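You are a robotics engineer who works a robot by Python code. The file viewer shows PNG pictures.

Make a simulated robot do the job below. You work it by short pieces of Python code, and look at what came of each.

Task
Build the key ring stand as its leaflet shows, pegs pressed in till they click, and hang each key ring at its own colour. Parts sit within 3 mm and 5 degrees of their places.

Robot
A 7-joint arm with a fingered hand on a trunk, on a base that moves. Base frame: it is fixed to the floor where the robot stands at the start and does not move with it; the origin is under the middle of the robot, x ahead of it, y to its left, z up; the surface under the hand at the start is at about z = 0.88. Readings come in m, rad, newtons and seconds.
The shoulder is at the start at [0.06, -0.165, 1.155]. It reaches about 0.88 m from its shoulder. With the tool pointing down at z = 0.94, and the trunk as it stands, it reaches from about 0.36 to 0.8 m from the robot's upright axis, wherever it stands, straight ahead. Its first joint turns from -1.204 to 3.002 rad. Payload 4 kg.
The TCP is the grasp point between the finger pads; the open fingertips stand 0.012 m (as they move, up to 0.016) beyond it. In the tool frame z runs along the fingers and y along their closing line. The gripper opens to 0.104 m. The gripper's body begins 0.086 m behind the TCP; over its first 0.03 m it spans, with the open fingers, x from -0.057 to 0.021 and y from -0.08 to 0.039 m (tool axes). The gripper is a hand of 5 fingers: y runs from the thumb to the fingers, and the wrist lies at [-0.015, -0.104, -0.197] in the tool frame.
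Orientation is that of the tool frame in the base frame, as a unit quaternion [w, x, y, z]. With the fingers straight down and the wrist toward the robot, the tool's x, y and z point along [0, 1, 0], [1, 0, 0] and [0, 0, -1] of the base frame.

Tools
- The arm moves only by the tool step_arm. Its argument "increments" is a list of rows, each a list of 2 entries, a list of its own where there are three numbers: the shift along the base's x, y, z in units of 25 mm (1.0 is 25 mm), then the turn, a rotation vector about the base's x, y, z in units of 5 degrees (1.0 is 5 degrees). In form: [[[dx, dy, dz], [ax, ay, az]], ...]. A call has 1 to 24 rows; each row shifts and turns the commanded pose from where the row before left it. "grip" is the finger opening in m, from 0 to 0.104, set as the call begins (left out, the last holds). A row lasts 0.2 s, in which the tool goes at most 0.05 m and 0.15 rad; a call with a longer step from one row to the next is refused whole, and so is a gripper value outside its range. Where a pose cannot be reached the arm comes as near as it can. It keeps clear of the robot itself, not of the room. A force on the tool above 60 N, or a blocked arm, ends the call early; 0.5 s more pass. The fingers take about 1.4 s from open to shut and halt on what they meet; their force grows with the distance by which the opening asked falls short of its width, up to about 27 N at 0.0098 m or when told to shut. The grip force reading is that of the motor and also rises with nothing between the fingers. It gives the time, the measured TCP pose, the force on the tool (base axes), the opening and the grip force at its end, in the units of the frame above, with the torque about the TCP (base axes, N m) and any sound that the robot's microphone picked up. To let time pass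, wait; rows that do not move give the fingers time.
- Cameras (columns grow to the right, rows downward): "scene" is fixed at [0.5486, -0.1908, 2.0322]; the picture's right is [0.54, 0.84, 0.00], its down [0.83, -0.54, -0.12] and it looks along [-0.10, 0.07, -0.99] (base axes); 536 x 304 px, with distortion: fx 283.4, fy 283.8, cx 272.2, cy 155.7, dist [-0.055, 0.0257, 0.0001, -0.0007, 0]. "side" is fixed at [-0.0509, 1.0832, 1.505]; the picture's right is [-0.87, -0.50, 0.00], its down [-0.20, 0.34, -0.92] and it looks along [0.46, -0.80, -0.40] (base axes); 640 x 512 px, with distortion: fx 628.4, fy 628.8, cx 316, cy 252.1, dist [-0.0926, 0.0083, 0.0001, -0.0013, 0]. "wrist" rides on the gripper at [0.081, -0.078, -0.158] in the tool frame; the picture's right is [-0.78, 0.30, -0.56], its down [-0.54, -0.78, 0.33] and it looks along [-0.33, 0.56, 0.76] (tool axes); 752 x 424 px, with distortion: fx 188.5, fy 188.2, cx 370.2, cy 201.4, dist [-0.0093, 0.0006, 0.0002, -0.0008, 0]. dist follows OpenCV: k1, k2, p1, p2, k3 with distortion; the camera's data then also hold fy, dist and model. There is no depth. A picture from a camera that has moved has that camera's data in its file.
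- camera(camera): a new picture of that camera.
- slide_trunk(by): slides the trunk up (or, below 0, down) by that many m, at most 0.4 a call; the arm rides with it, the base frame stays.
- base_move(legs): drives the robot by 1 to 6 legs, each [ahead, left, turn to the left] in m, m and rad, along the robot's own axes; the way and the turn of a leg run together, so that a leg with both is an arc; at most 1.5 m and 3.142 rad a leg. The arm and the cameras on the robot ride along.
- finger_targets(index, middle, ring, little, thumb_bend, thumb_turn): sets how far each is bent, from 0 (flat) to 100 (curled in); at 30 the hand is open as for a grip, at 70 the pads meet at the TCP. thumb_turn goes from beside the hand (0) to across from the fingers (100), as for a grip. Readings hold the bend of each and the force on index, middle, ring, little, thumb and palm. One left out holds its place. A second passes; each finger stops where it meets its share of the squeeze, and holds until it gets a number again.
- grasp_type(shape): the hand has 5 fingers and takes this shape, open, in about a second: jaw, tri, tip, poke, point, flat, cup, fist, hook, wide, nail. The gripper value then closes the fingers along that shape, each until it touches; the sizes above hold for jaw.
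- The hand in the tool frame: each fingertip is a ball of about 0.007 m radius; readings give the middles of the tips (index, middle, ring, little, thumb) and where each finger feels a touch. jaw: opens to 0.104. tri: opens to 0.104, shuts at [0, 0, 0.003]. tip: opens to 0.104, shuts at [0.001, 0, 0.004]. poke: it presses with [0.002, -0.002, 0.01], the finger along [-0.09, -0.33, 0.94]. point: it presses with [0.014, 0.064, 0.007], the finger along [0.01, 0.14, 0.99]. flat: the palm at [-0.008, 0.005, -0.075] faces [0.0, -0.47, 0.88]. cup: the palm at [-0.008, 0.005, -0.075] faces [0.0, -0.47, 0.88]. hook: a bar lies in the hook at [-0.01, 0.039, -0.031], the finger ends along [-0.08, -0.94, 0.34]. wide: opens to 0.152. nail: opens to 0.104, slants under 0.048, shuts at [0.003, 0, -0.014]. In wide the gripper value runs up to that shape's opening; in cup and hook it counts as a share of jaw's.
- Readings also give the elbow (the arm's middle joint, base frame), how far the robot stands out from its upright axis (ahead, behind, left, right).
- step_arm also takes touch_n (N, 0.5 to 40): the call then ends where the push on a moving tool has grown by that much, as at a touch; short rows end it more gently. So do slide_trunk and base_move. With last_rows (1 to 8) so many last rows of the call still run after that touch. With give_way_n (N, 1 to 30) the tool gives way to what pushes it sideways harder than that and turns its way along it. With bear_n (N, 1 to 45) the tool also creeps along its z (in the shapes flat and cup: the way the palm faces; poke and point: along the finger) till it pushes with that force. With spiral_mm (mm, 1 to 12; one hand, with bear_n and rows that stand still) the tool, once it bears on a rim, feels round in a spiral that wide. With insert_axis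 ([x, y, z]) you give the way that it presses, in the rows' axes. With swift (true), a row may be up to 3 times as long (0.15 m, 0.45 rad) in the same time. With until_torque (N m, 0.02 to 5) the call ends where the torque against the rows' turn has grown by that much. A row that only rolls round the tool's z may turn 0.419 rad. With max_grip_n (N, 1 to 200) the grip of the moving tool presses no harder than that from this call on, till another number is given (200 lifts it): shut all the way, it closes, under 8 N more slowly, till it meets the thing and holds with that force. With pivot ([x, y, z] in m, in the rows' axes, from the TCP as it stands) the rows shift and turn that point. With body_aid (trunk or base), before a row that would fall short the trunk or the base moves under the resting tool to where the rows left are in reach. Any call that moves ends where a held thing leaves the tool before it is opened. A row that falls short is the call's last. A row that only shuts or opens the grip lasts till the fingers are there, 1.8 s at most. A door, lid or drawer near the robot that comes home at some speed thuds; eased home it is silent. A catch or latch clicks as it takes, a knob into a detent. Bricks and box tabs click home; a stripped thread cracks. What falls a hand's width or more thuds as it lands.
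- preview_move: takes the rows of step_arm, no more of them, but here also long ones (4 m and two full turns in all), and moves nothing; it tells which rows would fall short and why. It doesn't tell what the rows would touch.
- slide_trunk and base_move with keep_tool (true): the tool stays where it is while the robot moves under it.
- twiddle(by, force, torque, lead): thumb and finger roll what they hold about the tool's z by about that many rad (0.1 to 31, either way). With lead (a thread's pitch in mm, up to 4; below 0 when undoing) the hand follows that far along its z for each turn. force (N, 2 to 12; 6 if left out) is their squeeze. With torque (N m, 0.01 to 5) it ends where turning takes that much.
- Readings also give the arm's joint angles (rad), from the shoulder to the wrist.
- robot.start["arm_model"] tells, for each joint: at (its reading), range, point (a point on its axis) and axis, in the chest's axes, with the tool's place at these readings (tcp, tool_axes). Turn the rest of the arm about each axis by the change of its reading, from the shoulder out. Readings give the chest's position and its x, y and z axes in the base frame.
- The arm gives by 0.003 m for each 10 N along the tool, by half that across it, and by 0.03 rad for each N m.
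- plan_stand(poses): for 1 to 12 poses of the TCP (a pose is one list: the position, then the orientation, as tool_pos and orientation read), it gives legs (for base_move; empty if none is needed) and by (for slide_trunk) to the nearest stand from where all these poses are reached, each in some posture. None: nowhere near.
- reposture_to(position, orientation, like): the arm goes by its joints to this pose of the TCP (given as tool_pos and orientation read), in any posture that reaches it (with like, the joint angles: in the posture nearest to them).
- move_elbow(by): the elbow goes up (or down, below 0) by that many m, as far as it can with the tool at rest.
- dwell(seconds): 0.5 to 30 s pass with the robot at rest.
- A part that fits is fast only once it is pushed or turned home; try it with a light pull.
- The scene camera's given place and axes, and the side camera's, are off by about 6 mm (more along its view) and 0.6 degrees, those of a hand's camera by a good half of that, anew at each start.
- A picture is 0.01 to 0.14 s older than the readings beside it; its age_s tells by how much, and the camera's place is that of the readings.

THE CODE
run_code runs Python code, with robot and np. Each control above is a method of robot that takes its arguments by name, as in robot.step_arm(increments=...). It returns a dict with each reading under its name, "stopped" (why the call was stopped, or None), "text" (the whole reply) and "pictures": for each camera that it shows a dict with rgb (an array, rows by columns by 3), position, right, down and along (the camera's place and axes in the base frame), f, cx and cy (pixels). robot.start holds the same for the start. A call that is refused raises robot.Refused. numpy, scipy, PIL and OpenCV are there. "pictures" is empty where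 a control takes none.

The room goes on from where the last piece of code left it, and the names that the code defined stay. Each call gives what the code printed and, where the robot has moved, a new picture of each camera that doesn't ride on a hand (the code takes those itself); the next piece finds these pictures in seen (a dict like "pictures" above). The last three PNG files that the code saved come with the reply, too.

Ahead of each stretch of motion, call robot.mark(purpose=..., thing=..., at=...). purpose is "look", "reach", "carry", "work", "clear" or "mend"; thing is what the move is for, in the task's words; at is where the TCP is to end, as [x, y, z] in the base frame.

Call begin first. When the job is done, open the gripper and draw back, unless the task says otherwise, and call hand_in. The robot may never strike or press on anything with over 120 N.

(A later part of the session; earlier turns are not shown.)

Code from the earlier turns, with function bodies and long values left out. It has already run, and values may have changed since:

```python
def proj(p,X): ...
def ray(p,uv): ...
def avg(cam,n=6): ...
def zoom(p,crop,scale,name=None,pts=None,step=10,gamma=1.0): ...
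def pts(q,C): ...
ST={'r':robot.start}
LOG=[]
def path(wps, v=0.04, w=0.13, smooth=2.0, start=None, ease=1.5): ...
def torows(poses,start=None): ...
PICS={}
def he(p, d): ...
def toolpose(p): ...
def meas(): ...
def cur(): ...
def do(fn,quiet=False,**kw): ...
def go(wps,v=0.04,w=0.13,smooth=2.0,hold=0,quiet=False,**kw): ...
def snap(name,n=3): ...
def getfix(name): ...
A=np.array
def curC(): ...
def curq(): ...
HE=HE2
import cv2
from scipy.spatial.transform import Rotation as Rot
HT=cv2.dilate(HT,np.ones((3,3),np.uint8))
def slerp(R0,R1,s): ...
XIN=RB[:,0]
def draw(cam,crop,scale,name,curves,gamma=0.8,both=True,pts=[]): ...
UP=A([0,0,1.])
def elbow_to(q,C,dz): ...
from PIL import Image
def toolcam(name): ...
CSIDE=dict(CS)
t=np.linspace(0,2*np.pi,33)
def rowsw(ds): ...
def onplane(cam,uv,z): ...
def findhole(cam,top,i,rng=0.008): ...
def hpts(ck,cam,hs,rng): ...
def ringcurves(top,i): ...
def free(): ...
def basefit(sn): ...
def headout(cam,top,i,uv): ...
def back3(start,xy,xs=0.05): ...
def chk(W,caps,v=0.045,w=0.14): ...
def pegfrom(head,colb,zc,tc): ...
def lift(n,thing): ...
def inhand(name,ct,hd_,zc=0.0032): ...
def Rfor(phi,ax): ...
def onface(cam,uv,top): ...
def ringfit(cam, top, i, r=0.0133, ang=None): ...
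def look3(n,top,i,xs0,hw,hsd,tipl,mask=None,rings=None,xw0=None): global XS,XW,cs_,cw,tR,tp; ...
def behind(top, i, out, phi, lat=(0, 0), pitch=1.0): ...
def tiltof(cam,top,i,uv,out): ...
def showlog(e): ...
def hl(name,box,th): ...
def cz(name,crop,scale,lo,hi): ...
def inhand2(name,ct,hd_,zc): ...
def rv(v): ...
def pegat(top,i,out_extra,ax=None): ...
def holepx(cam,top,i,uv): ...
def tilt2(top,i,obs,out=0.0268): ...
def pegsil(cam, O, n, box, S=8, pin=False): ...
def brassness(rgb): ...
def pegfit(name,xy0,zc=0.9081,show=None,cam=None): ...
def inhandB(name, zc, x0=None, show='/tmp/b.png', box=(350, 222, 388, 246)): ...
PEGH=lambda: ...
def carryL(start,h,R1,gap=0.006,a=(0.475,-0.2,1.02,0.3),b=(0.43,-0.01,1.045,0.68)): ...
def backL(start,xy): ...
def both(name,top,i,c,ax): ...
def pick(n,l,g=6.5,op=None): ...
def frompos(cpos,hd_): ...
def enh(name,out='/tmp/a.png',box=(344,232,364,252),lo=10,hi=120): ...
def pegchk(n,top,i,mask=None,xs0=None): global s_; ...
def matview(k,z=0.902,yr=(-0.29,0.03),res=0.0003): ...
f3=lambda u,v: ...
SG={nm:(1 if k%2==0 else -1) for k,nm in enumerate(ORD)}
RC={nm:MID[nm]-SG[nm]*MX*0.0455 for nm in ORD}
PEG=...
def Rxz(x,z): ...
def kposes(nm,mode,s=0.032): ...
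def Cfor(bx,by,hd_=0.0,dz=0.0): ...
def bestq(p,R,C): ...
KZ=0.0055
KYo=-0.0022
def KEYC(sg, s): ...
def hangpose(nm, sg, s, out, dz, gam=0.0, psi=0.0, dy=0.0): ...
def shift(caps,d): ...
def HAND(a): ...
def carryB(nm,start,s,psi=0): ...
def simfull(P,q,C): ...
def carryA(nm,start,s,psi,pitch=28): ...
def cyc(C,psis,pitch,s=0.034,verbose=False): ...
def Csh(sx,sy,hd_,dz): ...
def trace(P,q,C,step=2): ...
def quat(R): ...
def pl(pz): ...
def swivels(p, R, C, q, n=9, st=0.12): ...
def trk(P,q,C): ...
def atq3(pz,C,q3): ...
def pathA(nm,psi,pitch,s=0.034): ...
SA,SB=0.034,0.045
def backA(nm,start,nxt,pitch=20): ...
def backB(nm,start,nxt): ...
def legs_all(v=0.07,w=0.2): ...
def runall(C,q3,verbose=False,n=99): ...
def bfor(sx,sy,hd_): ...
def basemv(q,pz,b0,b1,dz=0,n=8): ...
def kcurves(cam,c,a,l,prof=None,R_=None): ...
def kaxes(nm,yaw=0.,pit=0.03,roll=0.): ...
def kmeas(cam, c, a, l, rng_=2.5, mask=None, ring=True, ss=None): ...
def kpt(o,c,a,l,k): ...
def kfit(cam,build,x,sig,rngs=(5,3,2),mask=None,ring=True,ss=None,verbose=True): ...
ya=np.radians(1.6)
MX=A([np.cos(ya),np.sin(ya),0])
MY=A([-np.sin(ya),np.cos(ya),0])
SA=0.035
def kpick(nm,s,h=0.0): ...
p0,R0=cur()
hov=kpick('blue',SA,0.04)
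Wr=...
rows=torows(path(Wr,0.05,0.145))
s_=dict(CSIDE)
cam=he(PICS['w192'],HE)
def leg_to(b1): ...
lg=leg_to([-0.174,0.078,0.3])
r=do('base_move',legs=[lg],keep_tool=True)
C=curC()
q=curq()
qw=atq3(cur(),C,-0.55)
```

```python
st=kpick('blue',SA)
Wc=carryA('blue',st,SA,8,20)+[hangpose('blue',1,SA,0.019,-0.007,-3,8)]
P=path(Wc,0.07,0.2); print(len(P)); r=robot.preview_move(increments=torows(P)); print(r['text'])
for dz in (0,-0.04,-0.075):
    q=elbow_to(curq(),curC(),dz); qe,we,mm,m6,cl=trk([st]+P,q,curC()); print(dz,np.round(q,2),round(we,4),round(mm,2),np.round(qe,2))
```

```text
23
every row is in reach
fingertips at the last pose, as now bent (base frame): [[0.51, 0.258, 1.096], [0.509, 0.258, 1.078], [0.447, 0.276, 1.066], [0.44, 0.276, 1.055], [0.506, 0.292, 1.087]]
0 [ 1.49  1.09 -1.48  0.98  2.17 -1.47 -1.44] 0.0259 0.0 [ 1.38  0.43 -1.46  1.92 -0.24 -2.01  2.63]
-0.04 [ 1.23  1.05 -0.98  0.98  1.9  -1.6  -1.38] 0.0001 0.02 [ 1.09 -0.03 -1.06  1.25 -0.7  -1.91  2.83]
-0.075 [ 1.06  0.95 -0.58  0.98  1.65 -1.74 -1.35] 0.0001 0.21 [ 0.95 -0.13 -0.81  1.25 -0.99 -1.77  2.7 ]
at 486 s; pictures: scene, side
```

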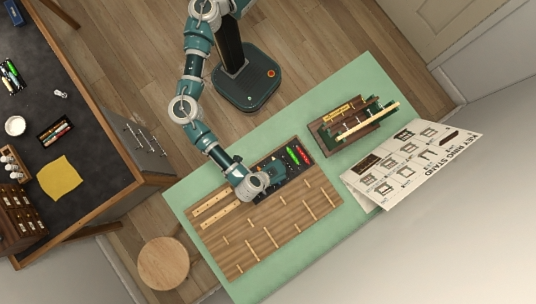

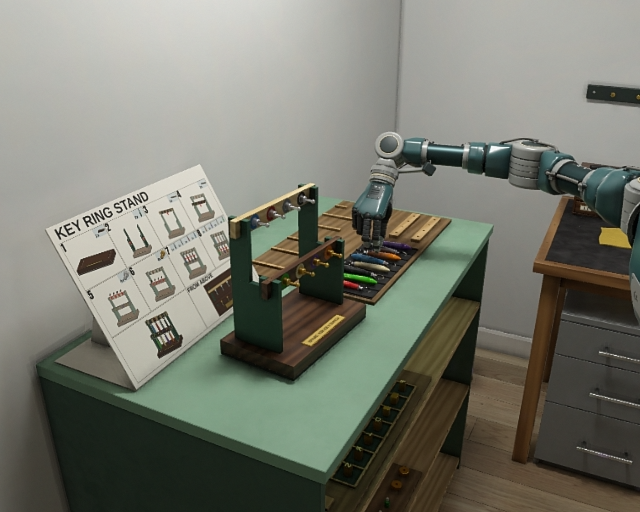

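```python
r=do('move_elbow',by=-0.075)
snap('w193',6)
def keyloc(name,nm,mask=None,show='/tmp/a.png',rngs=(5,3,2,2),sz=0.0012):
    cam=he(PICS[name],HE); b=lambda x:(RC[nm]+[x[0],x[1],x[2]],*kaxes(nm,x[3],x[4],x[5]))
    x,obs,e=kfit(cam,b,[0,0,0,0,0.035,0],[0.004,0.004,sz,0.012,0.005,0.05],rngs=rngs,mask=HT if mask is None else mask)
    c,a,l=b(x); pt,Rt=toolpose(PICS[name]); s=SA if PEG[nm][0] else SB; g=Rt.T@(c+a*s-pt)
    print(name,nm,'ring',np.round(c,4),'x',np.round(x*1000,1),'grip point in tool',np.round(g*1000,1),'axis',np.round(Rt.T@a,3))
    if show:
        u=proj(cam,c+a*0.035).astype(int); draw(cam,(u[0]-48,u[1]-34,u[0]+42,u[1]+40),8,show,kcurves(cam,c,a,l),gamma=0.7)
    return c,a,l,g
c_,a_,l_,g_=keyloc('w193','blue')
for nm in ('orange','grey','purple','cream'): keyloc('w193',nm,show=None,sz=0.003)
```

```text
t 487.3 | stopped None | tool_pos [0.4898, -0.141, 0.9414] | ft_force [1.6, -0.4, -0.4] | moment [0.0, 0.03, 0.01] | width 0.0203 | grip_force 0.0 | finger forces [0.1, 0.1, 0.1, 0.0, 0.0, 0.0] | joint angles [1.066, 0.958, -0.599, 0.983, 1.669, -1.733, -1.347] | elbow [0.1935, -0.2633, 1.0713]
n body 19 ring 23, med res 0.21 px
w193 blue ring [ 0.4558 -0.1537  0.898 ] x [ 3.5 -4.1 -1.   6.2 35.  -9.1] grip point in tool [-0.4 -9.9 46.1] axis [-0.999 -0.003 -0.039]
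n body 64 ring 33, med res 0.12 px
w193 orange ring [ 0.547  -0.1873  0.9018] x [ 2.8 -3.8  2.8  5.8 33.1  5.3] grip point in tool [-10.3 -46.6  41.9] axis [ 1.     0.004 -0.029]
n body 64 ring 8, med res 0.20 px
w193 grey ring [ 0.4585 -0.2254  0.9006] x [ 3.2 -4.2  1.6  0.9 36.9  7.1] grip point in tool [ -0.5 -81.9  43.3] axis [-0.999 -0.008 -0.041]
n body 63 ring 35, med res 0.37 px
w193 purple ring [ 0.5549 -0.2597  0.8945] x [ 8.4 -4.7 -4.5 -2.  34.1 10.9] grip point in tool [ -15.6 -119.    49. ] axis [ 0.999  0.011 -0.03 ]
n body 50 ring 0, med res 0.11 px
w193 cream ring [ 0.5445 -0.1147  0.8973] x [ 2.5 -2.5 -1.7  0.6 35.1  0. ] grip point in tool [-10.5  26.2  46.5] axis [ 0.999  0.009 -0.031]
at 487 s; pictures: scene, side, a.png
```

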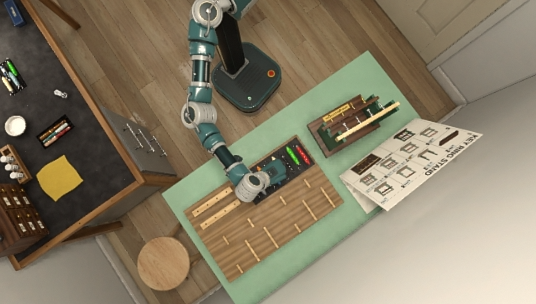

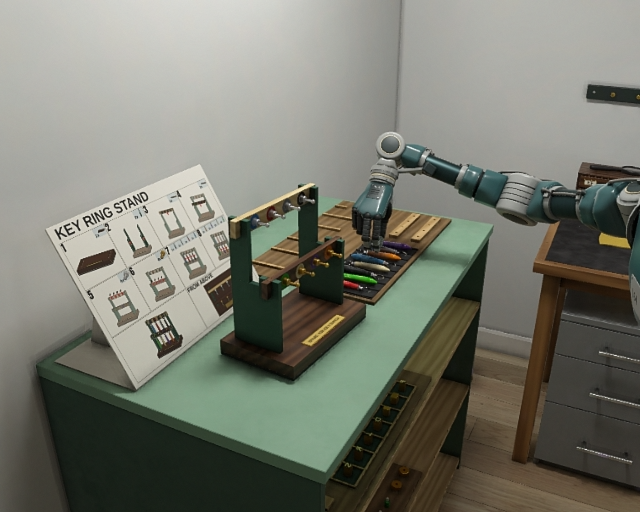

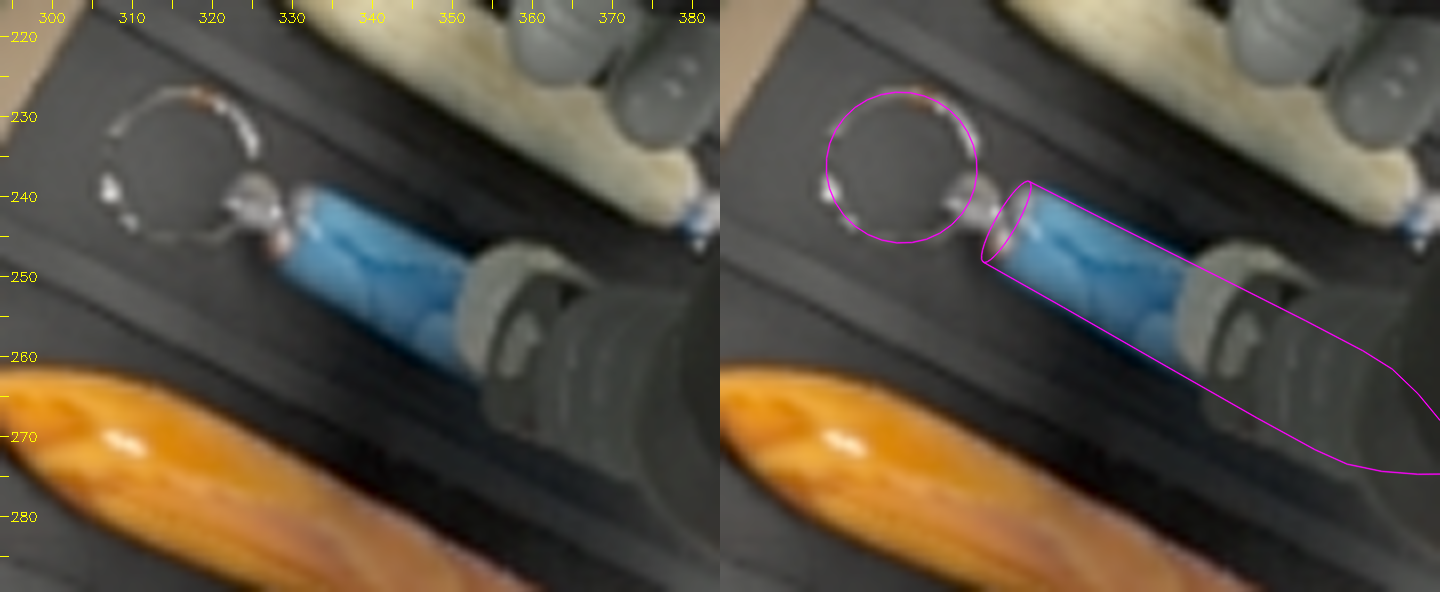

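```python
R0=cur()[1]; d=R0@A([0.0,-0.0082,0.024])*1000; print(d)
Rp=Rxz(-a_*[1,1,0],-UP); w=np.degrees(Rot.from_matrix(Rp@meas()[1].T).as_rotvec()); print(w)
r=do('step_arm',increments=rowsw([d*[.3,.3,.2],d*[.45,.45,.35],d*[.25,.25,.3],d*[0,0,.15]]))
snap('w194',6)
RCs=RC['blue'].copy(); RC['blue']=c_.copy(); RC['blue'][2]=0.8995
c_,a_,l_,g_=keyloc('w194','blue')
for nm in ('orange','cream'): keyloc('w194',nm,show=None,sz=0.003,rngs=(6,4,2,2))
```

```text
[  0.2125  -8.1614 -24.0122]
[-0.079  -0.2211 -0.1768]
t 488.8 | stopped None | tool_pos [0.4915, -0.1482, 0.9191] | ft_force [0.6, -0.6, 0.2] | moment [0.0, -0.01, 0.01] | width 0.0203 | grip_force 0.1 | finger forces [0.0, 0.1, 0.0, 0.0, 0.0, 0.1] | joint angles [1.025, 0.958, -0.599, 0.956, 1.667, -1.703, -1.396] | elbow [0.1921, -0.2603, 1.0598]
n body 22 ring 17, med res 0.17 px
w194 blue ring [ 0.4549 -0.1538  0.8987] x [ -0.8  -0.1  -0.8   8.1  35.3 -28.2] grip point in tool [-0.3 -2.5 20. ] axis [-0.999 -0.001 -0.039]
n body 49 ring 21, med res 0.11 px
w194 orange ring [ 0.5462 -0.1868  0.9003] x [ 2.  -3.3  1.3  7.4 34.1 50.9] grip point in tool [-10.2 -38.8  18. ] axis [ 1.     0.002 -0.03 ]
n body 25 ring 0, med res 0.11 px
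w194 cream ring [ 0.5442 -0.1143  0.8973] x [ 2.2 -2.1 -1.7  4.  34.5  0. ] grip point in tool [-11.   33.8  21.2] axis [ 1.     0.006 -0.031]
at 489 s; pictures: scene, side, a.png
```

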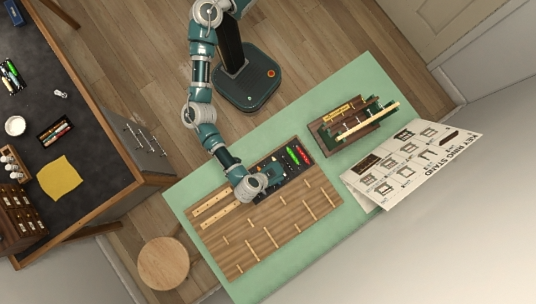

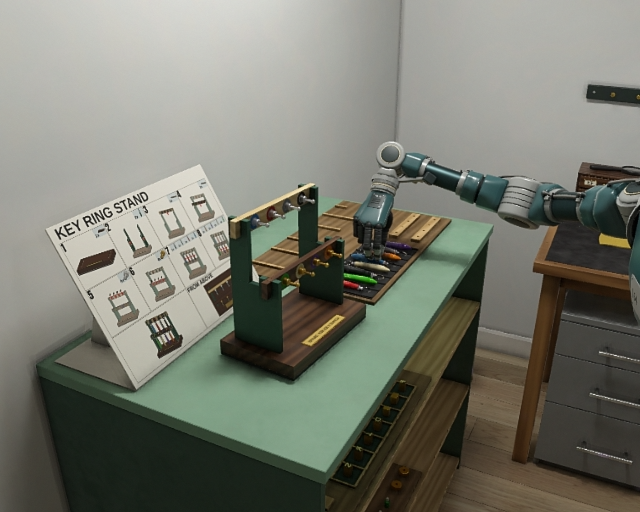

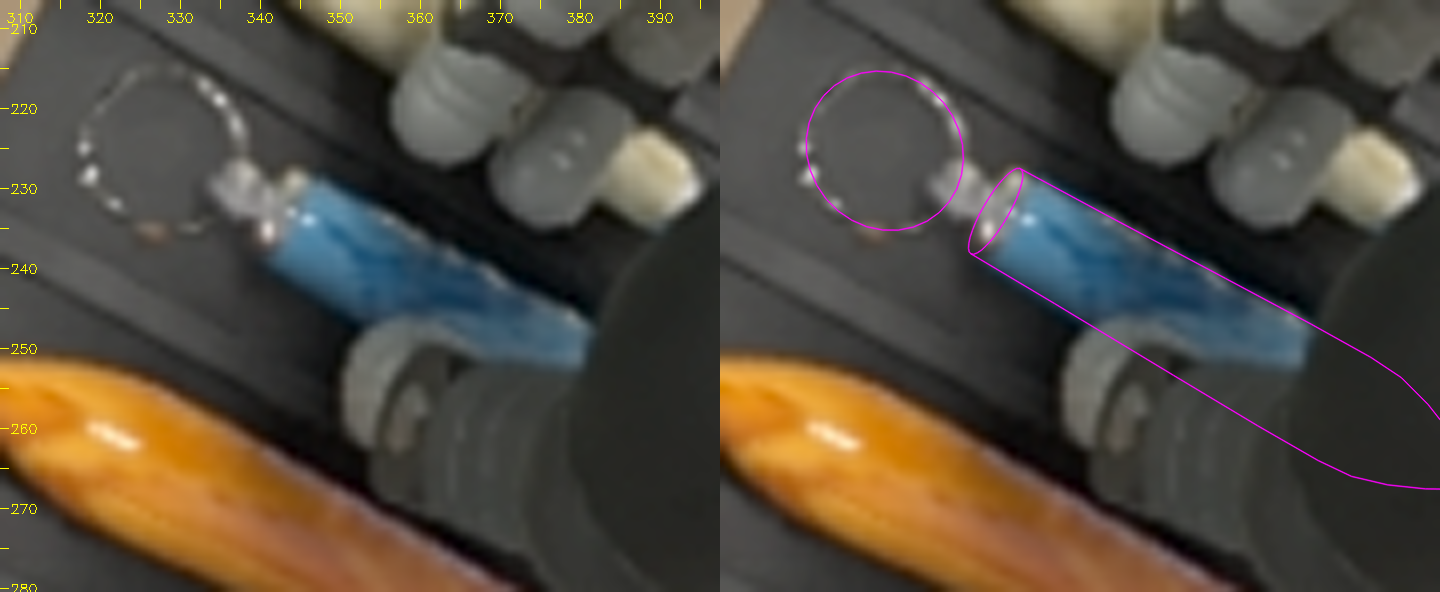

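```python
r=do('step_arm',increments=rowsw([[0,-0.3,-4],[0,0,-4],[0,0,-2.5],[0,0,-1.5]]+[[0,0,-0.9]]*8),touch_n=1.5)
print(r['fingertips'])
snap('w195',6); RC['blue']=c_.copy()
c_,a_,l_,g_=keyloc('w195','blue',sz=0.002)
for nm in ('orange',): keyloc('w195',nm,show=None,sz=0.003,rngs=(6,4,2,2))
```

```text
t 490.9 | stopped stopped in row 8: the force on the tool changed by as much as was asked; the commanded pose now lies on the row's line, as far along as the tool got | tool_pos [0.4911, -0.1488, 0.9072] | ft_force [0.1, 0.4, -0.2] | moment [0.01, 0.02, -0.02] | width 0.0203 | grip_force 0.1 | finger forces [0.1, 0.3, 0.1, 0.0, 0.0, 0.0] | joint angles [1.002, 0.955, -0.595, 0.951, 1.667, -1.686, -1.414] | elbow [0.1908, -0.2615, 1.0569]
    touch : [None, [-0.0084, 0.0348, 0.0001], None, None, None]
    stopped in row 8 : the force on the tool changed by as much as was asked; the commanded pose now lies on the row's line, as far along as the tool got
[[0.0096, 0.0175, 0.0043], [-0.0082, 0.0172, 0.0047], [-0.024, -0.0083, -0.0559], [-0.036, -0.0076, -0.0622], [-0.0007, -0.0177, 0.003]]
n body 22 ring 20, med res 0.21 px
w195 blue ring [ 0.4544 -0.1534  0.8984] x [-0.5  0.4 -0.3  7.8 35.7  3.5] grip point in tool [-0.6 -1.6  9.7] axis [-0.999 -0.001 -0.038]
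n body 46 ring 24, med res 0.12 px
w195 orange ring [ 0.5454 -0.1872  0.902 ] x [ 1.2 -3.7  3.   9.8 32.6 39.7] grip point in tool [-10.3 -38.7   5.8] axis [ 1.    -0.001 -0.031]
at 491 s; pictures: scene, side, a.png
```

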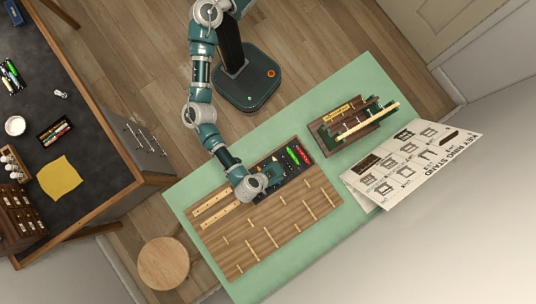

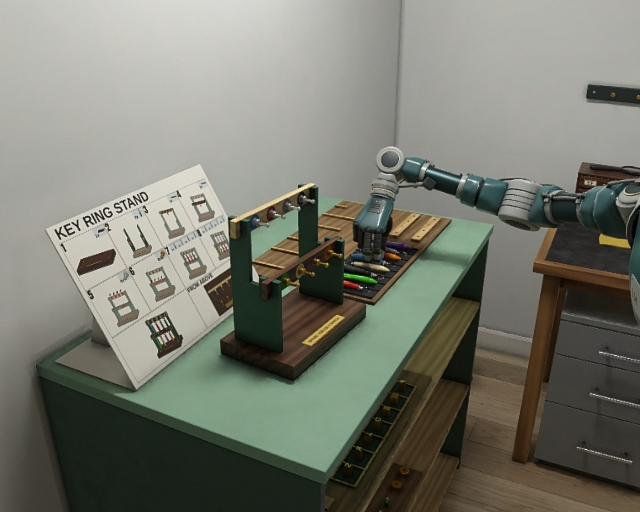

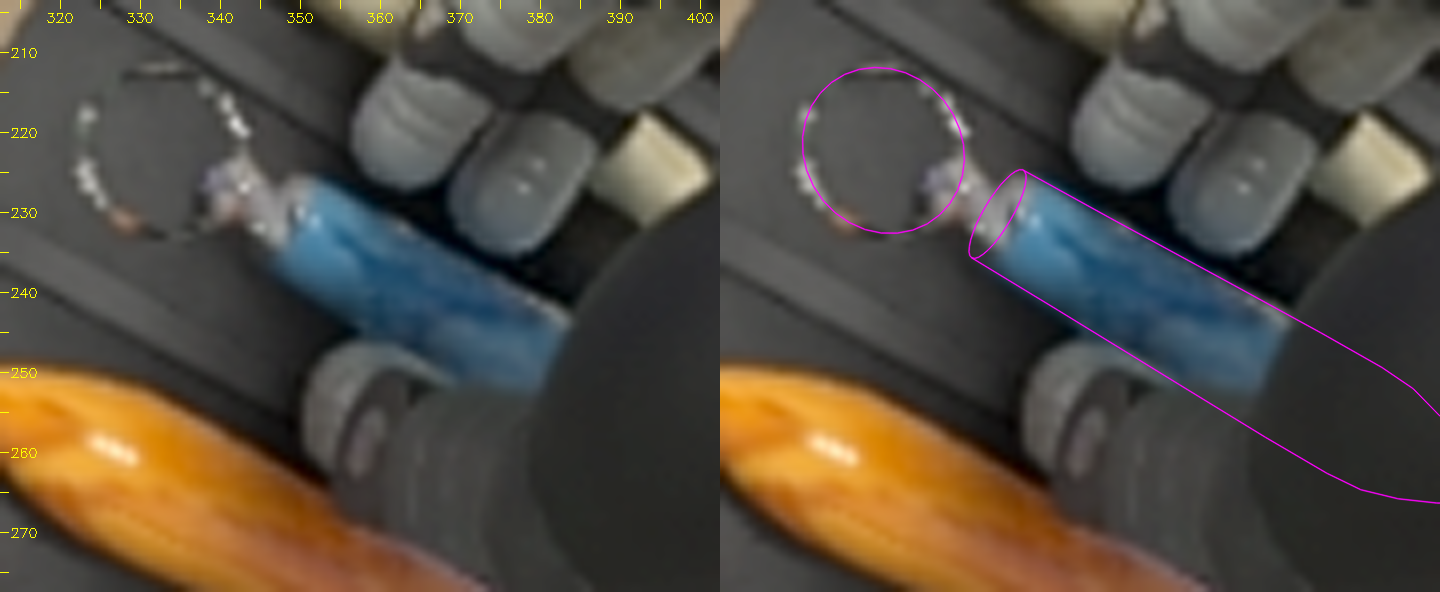

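```python
r=do('step_arm',increments=rowsw([[0,0,0]]+[[0,0,-0.8]]*8),touch_n=2.0,grip=0.016)
print(r['fingertips'])
snap('w196',6); RC['blue']=c_.copy()
c_,a_,l_,g_=keyloc('w196','blue',sz=0.002)
for nm in ('orange',): keyloc('w196',nm,show=None,sz=0.003,rngs=(6,4,2,2))
```

```text
t 492.2 | stopped stopped in row 4: the force on the tool changed by as much as was asked; the commanded pose now lies on the row's line, as far along as the tool got | tool_pos [0.4906, -0.1486, 0.9075] | ft_force [-0.4, -0.4, 1.7] | moment [0.0, -0.01, 0.01] | width 0.0134 | grip_force 2.6 | finger forces [0.5, 0.5, 0.1, 0.1, 0.6, 0.0] | joint angles [1.0, 0.955, -0.593, 0.955, 1.667, -1.686, -1.412] | elbow [0.1915, -0.2613, 1.0562]
    touch : [[0.0095, 0.0071, 0.0068], [-0.0089, 0.007, 0.0068], None, None, [0.0, -0.0052, 0.006]]
    stopped in row 4 : the force on the tool changed by as much as was asked; the commanded pose now lies on the row's line, as far along as the tool got
[[0.0083, 0.0129, 0.0026], [-0.0086, 0.0136, 0.0033], [-0.0251, -0.0067, -0.0616], [-0.036, -0.0069, -0.067], [0.0009, -0.0109, 0.0018]]
n body 22 ring 22, med res 0.47 px
w196 blue ring [ 0.4551 -0.149   0.8984] x [ 0.7  4.4 -0.  -3.  35.  30. ] grip point in tool [-1.   0.8 10. ] axis [-0.999 -0.013 -0.038]
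n body 46 ring 23, med res 0.19 px
w196 orange ring [ 0.5465 -0.1853  0.9025] x [  2.3  -1.8   3.5  12.3  33.6 -25.8] grip point in tool [-10.9 -38.5   5.5] axis [ 1.    -0.002 -0.031]
at 492 s; pictures: scene, side, a.png
```

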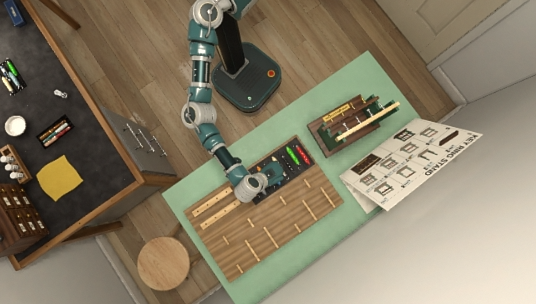

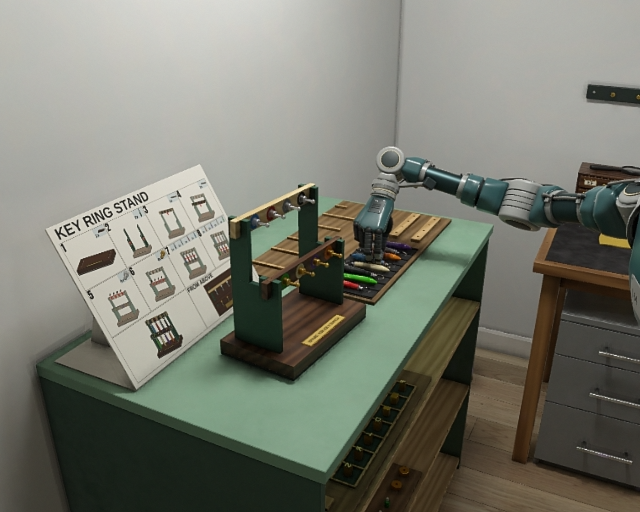

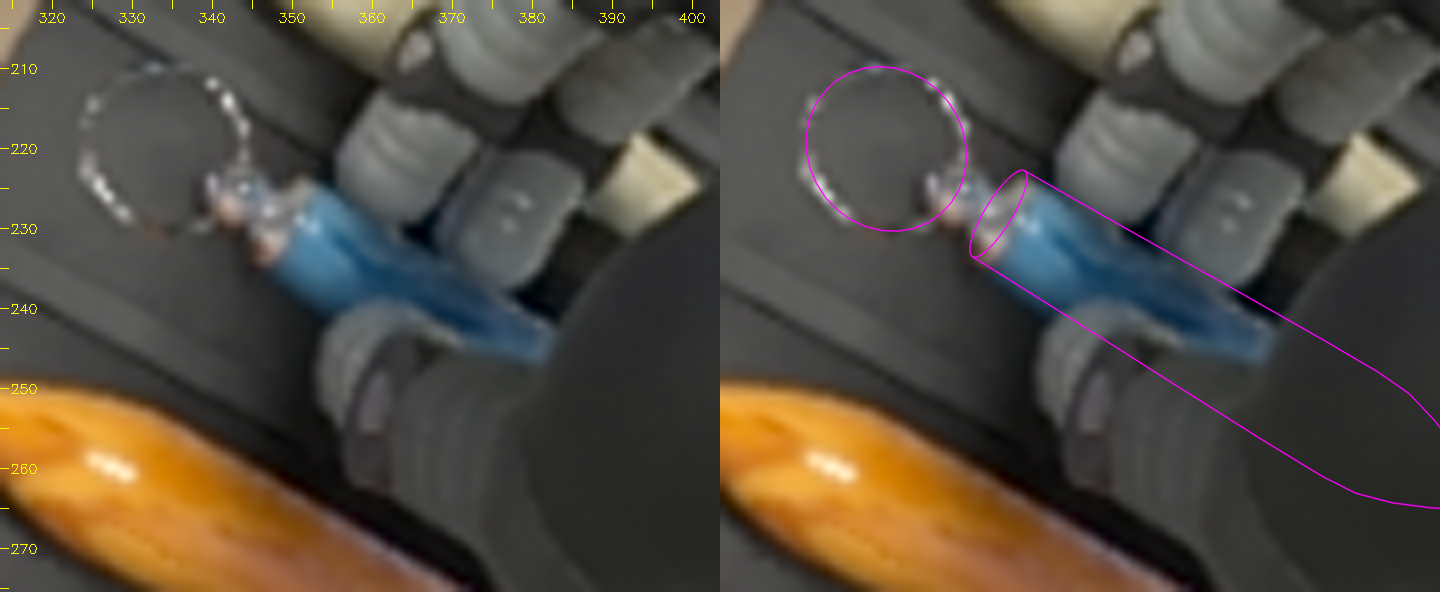

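```python
a=zoom(PICS['w195'],(340,165,440,290),7,gamma=0.6,step=10); b=zoom(PICS['w196'],(340,165,440,290),7,gamma=0.6,step=10)
Image.fromarray(np.hstack([a,b])).save('/tmp/a.png')
s_=dict(CSIDE); s_['rgb']=avg('side',12)['rgb']; zoom(s_,(345,195,410,280),11,'/tmp/c.png',gamma=0.7,step=10)
# tips against bend, from all readings in the shapes jaw and tri
D=[]
for fn,kw,r_ in LOG:
    if r_.get('shape') in ('tri','jaw') and 'fingertips' in r_ and max(r_['finger forces'])<0.3: D.append(r_['bend'][:2]+[r_['bend'][4]]+list(A(r_['fingertips'])[[0,1,4],1:].ravel()*1000))
D=A(D); 
for b0 in sorted(set(D[:,0])): print(b0,(D[:,0]==b0).sum(),np.round(D[D[:,0]==b0].mean(0),1))
```

```text
32.0 1 [ 32.   35.   33.   55.9   3.3  53.3   3.8 -58.5   2.6]
34.0 1 [ 34.   34.   35.   50.2   5.1  54.1   5.7 -57.5   2. ]
50.0 1 [ 50.   50.   50.   32.8   4.   33.5   3.7 -34.4   2.5]
51.0 3 [ 51.   51.   50.   31.4   4.1  32.4   3.8 -34.1   3.4]
53.0 1 [ 53.   54.   53.   28.7   3.8  27.5   4.1 -30.3   2.7]
61.0 1 [ 61.   61.   61.   18.    3.4  18.2   4.3 -19.5   3.4]
62.0 25 [ 62.   61.9  62.4  17.3   3.9  17.1   4.  -18.1   2.9]
63.0 4 [ 63.   62.5  62.5  17.1   4.   16.8   4.2 -17.8   3.1]
64.0 4 [ 64.   64.   64.2  14.8   4.2  14.6   4.2 -15.7   2.8]
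65.0 3 [ 65.   65.7  65.3  13.3   3.9  12.9   3.8 -13.2   3.1]
66.0 1 [ 66.   65.   67.   12.9   3.7  13.2   3.3 -13.3   3. ]
69.0 1 [69.  70.  69.   9.2  3.9  6.7  4.4 -8.3  2.3]
71.0 1 [71.  72.  70.   1.5  4.5 -2.   3.3 -5.   3.6]
at 492 s; pictures: a.png, c.png
```

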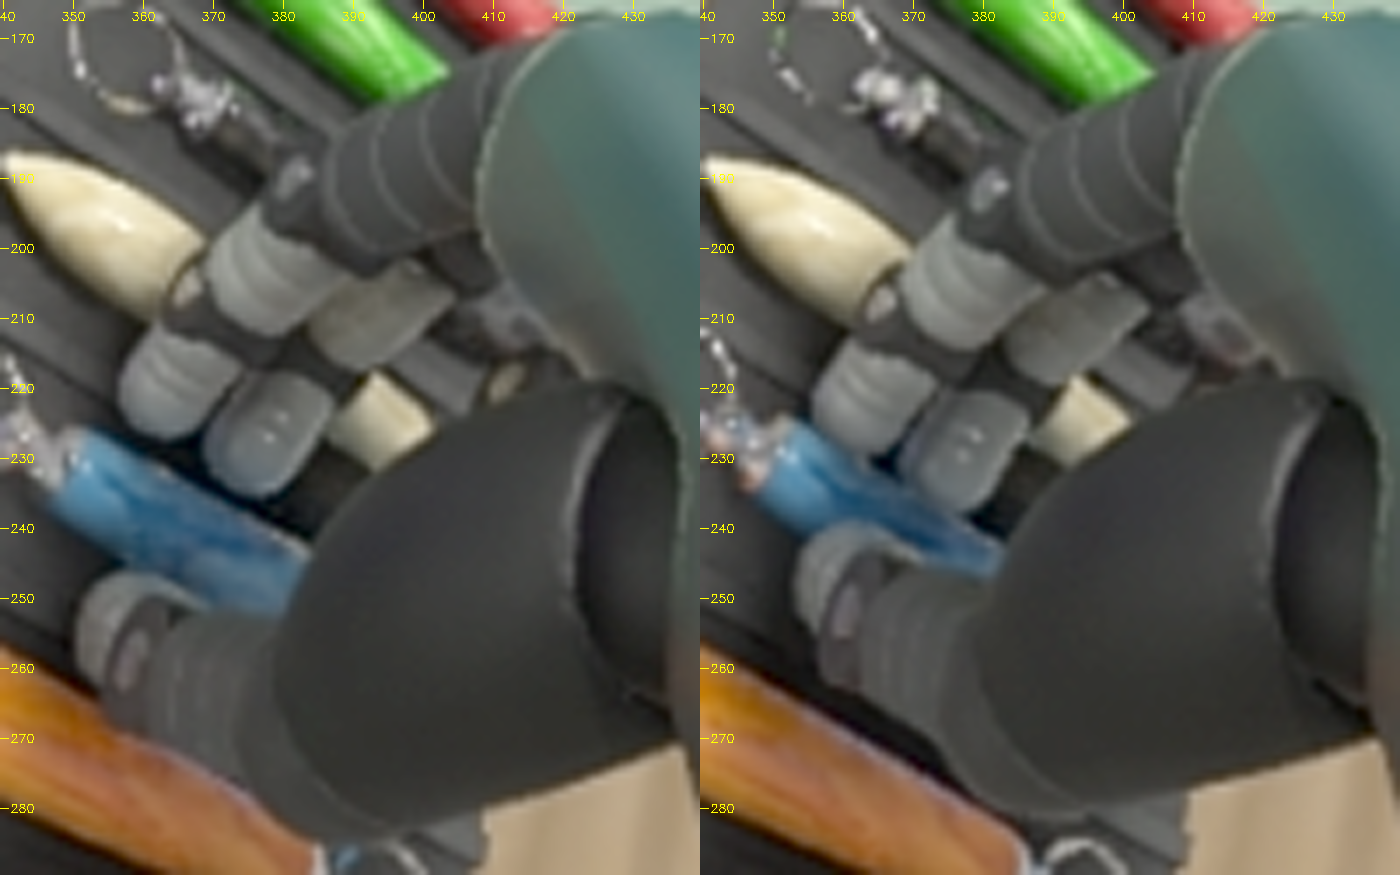

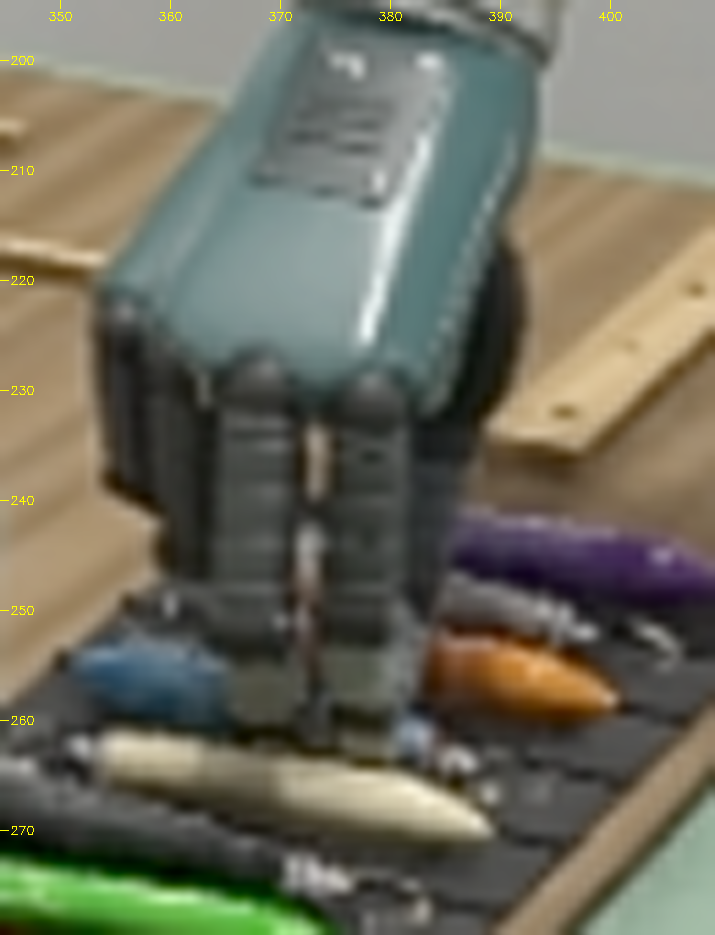

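```python
def onx(tc,uv,x): o=A(tc['position']); d=ray(tc,uv); return o+d*(x-o[0])/d[0]
for k,pp in (('w195',dict(dip=(366.3,205.8),pip=(381.5,189.5),ip=(358.3,258.5),tipI=(363.3,220.8),tipT=(357.5,254))),('w196',dict(dip=(365.6,207.5),pip=(381,191.3),ip=(360.2,251.8),tipI=(362.3,223.3),tipT=(360,246.5))),('w166',dict(dip=(361.8,216.5),ip=(363,244)))):
    tc=toolcam(k)
    for n_,uv in pp.items():
        x0={'dip':0.0158,'pip':0.0165,'ip':0.0075,'tipI':0.009,'tipT':0}[n_]
        print(k,n_,[np.round(onx(tc,uv,x0+dx)[1:]*1000+[2.2,-0.7],1) for dx in (-0.001,0,0.001)])
```

```text
w195 dip [array([27.8, -5.8]), array([26.2, -8.1]), array([ 24.6, -10.5])]
w195 pip [array([ 38.9, -27.7]), array([ 37.1, -29.7]), array([ 35.3, -31.7])]
w195 ip [array([-26.8, -12.6]), array([-27.4, -14.6]), array([-28.1, -16.6])]
w195 tipI [array([15.9,  2.9]), array([14.6,  0.7]), array([13.4, -1.6])]
w195 tipT [array([-16.5,   7.3]), array([-17.3,   5.2]), array([-18. ,   3.2])]
w196 dip [array([25.6, -5.7]), array([24. , -8.1]), array([ 22.5, -10.4])]
w196 pip [array([ 36.4, -28. ]), array([ 34.6, -30. ]), array([ 32.9, -32. ])]
w196 ip [array([-20.4, -11.7]), array([-21.2, -13.7]), array([-21.9, -15.7])]
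w196 tipI [array([12.8,  3. ]), array([11.6,  0.7]), array([10.4, -1.5])]
w196 tipT [array([-8.3,  7.8]), array([-9.2,  5.7]), array([-10. ,   3.7])]
w166 dip [array([14.5, -5.2]), array([13.1, -7.5]), array([11.7, -9.9])]
w166 ip [array([-12.8, -11.7]), array([-13.6, -13.7]), array([-14.5, -15.7])]
at 492 s; pictures: none, as the robot has not moved
```

```python
print(ST['r']['text'])
for fn,kw,r_ in LOG:
    if kw.get('grip') and 0.005<kw['grip']<0.03: print(r_['t'],kw['grip'],r_['width'],r_['bend'],np.round(A(r_['fingertips'])[[0,1,4],1]*1000,1),r_['finger forces'])
```

```text
t: 492.2
tool_pos: [0.4906, -0.1486, 0.9075]
orientation: [-0.001, -0.019, 1.0, 0.001]
ft_force: [-0.4, -0.4, 1.7]
moment: [0.0, -0.01, 0.01]
width: 0.0134
grip_force: 2.6
shape: tri
bend: [66.0, 66.0, 99.0, 100.0, 65.0, 100.0]
finger forces: [0.5, 0.5, 0.1, 0.1, 0.6, 0.0]
fingertips: [[0.0083, 0.0129, 0.0026], [-0.0086, 0.0136, 0.0033], [-0.0251, -0.0067, -0.0616], [-0.036, -0.0069, -0.067], [0.0009, -0.0109, 0.0018]]
touch: [[0.0095, 0.0071, 0.0068], [-0.0089, 0.007, 0.0068], -, -, [0.0, -0.0052, 0.006]]
joint angles: [1.0, 0.955, -0.593, 0.955, 1.667, -1.686, -1.412]
elbow: [0.1915, -0.2613, 1.0562]
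joints allow a turn about the tool's z of: [4.363, -0.698]
trunk travel left (down, up): [-0.649, 0.261]
robot x, y, heading: [-0.1737, 0.0803, 0.31]
stands out: [0.63, 0.24, 0.24, 0.581]
chest position: [-0.1698, 0.0759, 1.1541]
chest axes: [[0.9525, 0.3047, -0.0024], [-0.3046, 0.9525, 0.0038], [0.0035, -0.0029, 1.0]]
stopped in row 4: the force on the tool changed by as much as was asked; the commanded pose now lies on the row's line, as far along as the tool got
63.6 0.015 0.0235 [61.0, 61.0, 62.0, 64.0, 60.0, 100.0] [ 19.7  19.4 -19.5] [14.9, 5.9, 4.4, 0.0, 25.0, 0.0]
98.3 0.015 0.0223 [61.0, 61.0, 99.0, 100.0, 60.0, 100.0] [ 19.1  19.  -20.2] [13.0, 12.7, 0.0, 0.1, 25.5, 0.1]
129.4 0.02 0.0207 [63.0, 93.0, 95.0, 96.0, 62.0, 100.0] [ 15.8  -3.7 -18.1] [0.1, 0.0, 0.1, 0.0, 0.0, 0.0]
133.4 0.024 0.0224 [61.0, 93.0, 95.0, 96.0, 62.0, 100.0] [ 18.7  -3.3 -20. ] [0.1, 0.0, 0.0, 0.1, 0.1, 0.0]
150.8 0.024 0.0264 [60.0, 93.0, 95.0, 96.0, 60.0, 100.0] [ 18.5  -4.3 -20.4] [0.1, 0.1, 0.0, 0.0, 0.1, 0.0]
176.5 0.02 0.0202 [72.0, 93.0, 95.0, 96.0, 50.0, 100.0] [ 17.4  -4.5 -17. ] [0.1, 0.0, 0.1, 0.0, 0.1, 0.0]
199.7 0.016 0.0164 [73.0, 93.0, 96.0, 96.0, 50.0, 100.0] [ 16.   -4.2 -15.5] [0.0, 2.9, 0.0, 0.0, 0.1, 0.0]
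206.9 0.02 0.0201 [63.0, 63.0, 95.0, 96.0, 62.0, 100.0] [ 17.3  17.1 -18.3] [0.0, 0.1, 0.1, 0.1, 0.1, 0.0]
230.8 0.012 0.0119 [65.0, 66.0, 97.0, 99.0, 65.0, 100.0] [ 14.1  12.8 -13.2] [0.1, 0.1, 0.0, 0.0, 0.0, 0.0]
238.1 0.02 0.0202 [62.0, 62.0, 95.0, 96.0, 63.0, 100.0] [ 17.8  16.6 -17.9] [0.1, 0.1, 0.0, 0.0, 0.0, 0.0]
252.4 0.02 0.0189 [62.0, 62.0, 96.0, 97.0, 63.0, 100.0] [ 16.5  18.1 -18.6] [0.0, 0.0, 0.1, 0.0, 0.0, 0.0]
271.4 0.013 0.0135 [61.0, 66.0, 95.0, 96.0, 65.0, 100.0] [ 16.7  13.1 -14.6] [7.9, 7.3, 0.0, 0.0, 0.0, 0.0]
272.3 0.022 0.0203 [62.0, 61.0, 95.0, 96.0, 63.0, 100.0] [ 17.4  17.9 -18.5] [0.1, 0.0, 0.0, 0.0, 0.0, 0.1]
281.2 0.012 0.0107 [65.0, 65.0, 95.0, 97.0, 66.0, 100.0] [ 12.9  13.2 -13.3] [0.0, 0.1, 0.0, 0.0, 0.1, 0.0]
288.0 0.02 0.0196 [62.0, 62.0, 95.0, 96.0, 63.0, 100.0] [ 17.5  18.4 -18. ] [0.0, 0.0, 0.1, 0.0, 0.0, 0.0]
317.1 0.022 0.0239 [62.0, 62.0, 95.0, 96.0, 61.0, 100.0] [ 17.9  17.8 -19.3] [0.1, 0.0, 0.1, 0.0, 0.0, 0.0]
331.8 0.02 0.0188 [62.0, 62.0, 95.0, 96.0, 63.0, 100.0] [ 17.1  16.2 -18.4] [0.0, 0.0, 0.0, 0.0, 0.1, 0.0]
357.3 0.016 0.0146 [64.0, 65.0, 100.0, 100.0, 65.0, 100.0] [ 15.2  13.9 -15. ] [0.2, 0.4, 0.0, 0.1, 0.1, 0.1]
368.1 0.015 0.0129 [64.0, 64.0, 95.0, 97.0, 65.0, 100.0] [ 14.9  14.  -15.5] [0.0, 0.0, 0.0, 0.0, 0.0, 0.0]
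376.4 0.02 0.0188 [62.0, 63.0, 95.0, 96.0, 63.0, 100.0] [ 16.8  16.8 -17.6] [0.0, 0.8, 0.0, 0.1, 0.0, 0.1]
396.4 0.021 0.02 [61.0, 61.0, 95.0, 97.0, 62.0, 100.0] [ 18.   18.2 -17.7] [0.0, 0.1, 0.0, 0.1, 1.5, 0.1]
407.3 0.02 0.0189 [62.0, 62.0, 96.0, 96.0, 63.0, 100.0] [ 16.7  16.6 -18.2] [0.1, 0.1, 0.0, 0.0, 0.0, 0.0]
438.0 0.02 0.0209 [62.0, 62.0, 96.0, 97.0, 62.0, 100.0] [ 16.9  17.6 -17.4] [0.0, 0.1, 0.0, 0.1, 0.0, 0.0]
463.6 0.016 0.0172 [64.0, 66.0, 100.0, 100.0, 62.0, 100.0] [ 15.1  12.7 -16.2] [0.0, 0.1, 0.0, 0.0, 1.2, 0.1]
473.7 0.017 0.0172 [63.0, 63.0, 96.0, 96.0, 64.0, 100.0] [ 16.1  15.6 -17.3] [0.1, 0.1, 0.0, 0.0, 0.0, 0.0]
476.6 0.02 0.0201 [63.0, 62.0, 95.0, 96.0, 62.0, 100.0] [ 17.5  17.2 -17.7] [0.0, 0.1, 0.0, 0.1, 0.0, 0.1]
492.2 0.016 0.0134 [66.0, 66.0, 99.0, 100.0, 65.0, 100.0] [ 12.9  13.6 -10.9] [0.5, 0.5, 0.1, 0.1, 0.6, 0.0]
at 492 s; pictures: none, as the robot has not moved
```

```python
def sph(tc,c,r):
    v=c-A(tc['position']); v/=np.linalg.norm(v); e1=np.cross(v,[1,0,0]); e1/=np.linalg.norm(e1); e2=np.cross(v,e1)
    return c+r*(np.cos(t)[:,None]*e1+np.sin(t)[:,None]*e2)
snap('w197',8); tc=toolcam('w197'); F=A(ST['r']['fingertips'])[[0,1,4]]; off=A([0,-0.0022,0.0007])
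a_t=A([-1,-0.005,-0.035]); a_t/=np.linalg.norm(a_t); c_t=A([0,0.0008,0.0103])+off-a_t*0.035
draw(tc,(320,205,395,262),10,'/tmp/a.png',[sph(tc,f+off,0.007) for f in F]+kcurves(tc,c_t,a_t,A([0,1.,0])),gamma=0.6)
tc=toolcam('w195'); F=A([[0.0096,0.0175,0.0043],[-0.0082,0.0172,0.0047],[-0.0007,-0.0177,0.003]])
draw(tc,(320,205,395,268),10,'/tmp/b.png',[sph(tc,f+off,0.007) for f in F],gamma=0.6)
print(toolpose(PICS['w197'])[0],meas()[0],ST['r']['tool_pos'])
```

```text
[ 0.4892 -0.149   0.9096] [ 0.4892 -0.149   0.9096] [0.4906, -0.1486, 0.9075]
at 492 s; pictures: a.png, b.png
```

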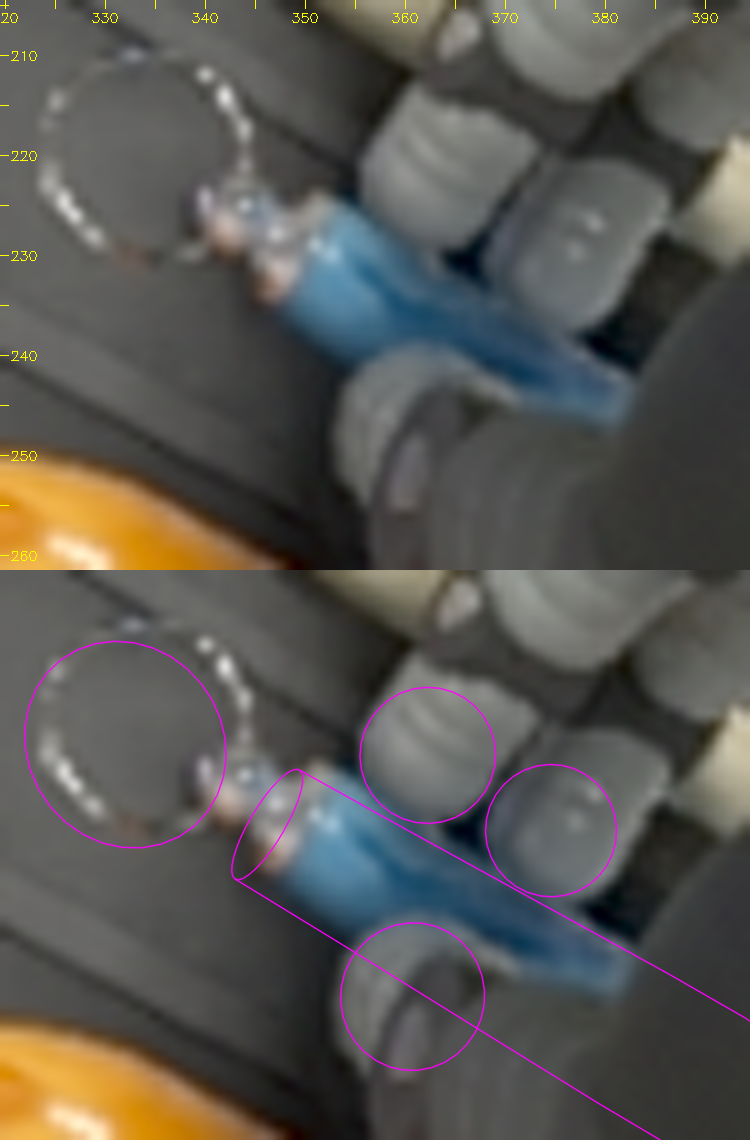

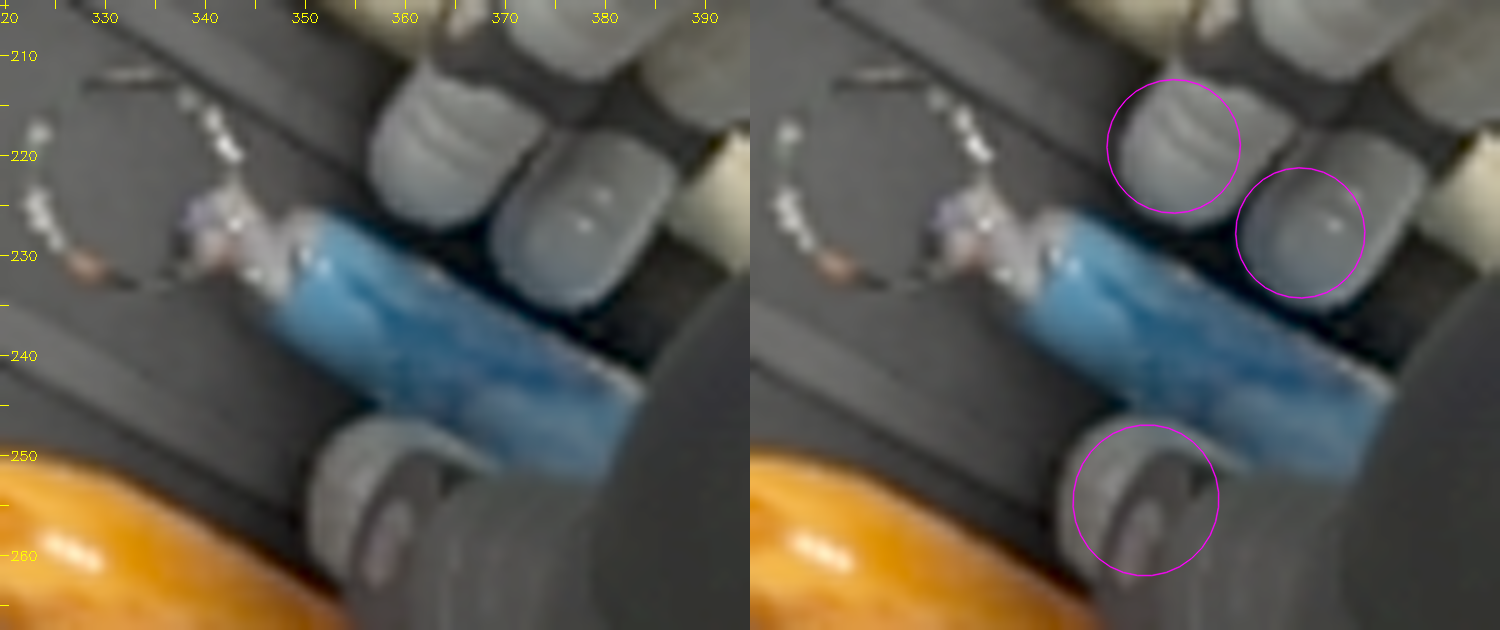

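```python
r=do('dwell',seconds=0.5); print(r['fingertips'],r['bend'],r.get('touch'))
```

```text
t 492.8 | stopped None | tool_pos [0.4894, -0.1482, 0.9071] | ft_force [0.0, 0.1, 1.0] | moment [-0.02, 0.01, -0.01] | width 0.0146 | grip_force 0.2 | finger forces [0.1, 0.4, 0.0, 0.0, 0.3, 0.0] | joint angles [1.0, 0.956, -0.593, 0.955, 1.667, -1.686, -1.412] | elbow [0.1915, -0.2613, 1.0562]
    mean force : [0.23, 0.44, 1.12]
    touch : [None, [-0.0093, 0.0064, 0.0062], None, None, None]
[[0.0083, 0.0129, 0.0026], [-0.0088, 0.0131, 0.0033], [-0.0255, -0.0056, -0.0599], [-0.0354, -0.0073, -0.0655], [-0.001, -0.0118, 0.0019]] [66.0, 67.0, 98.0, 99.0, 65.0, 100.0] [None, [-0.0093, 0.0064, 0.0062], None, None, None]
at 493 s; pictures: scene, side
```

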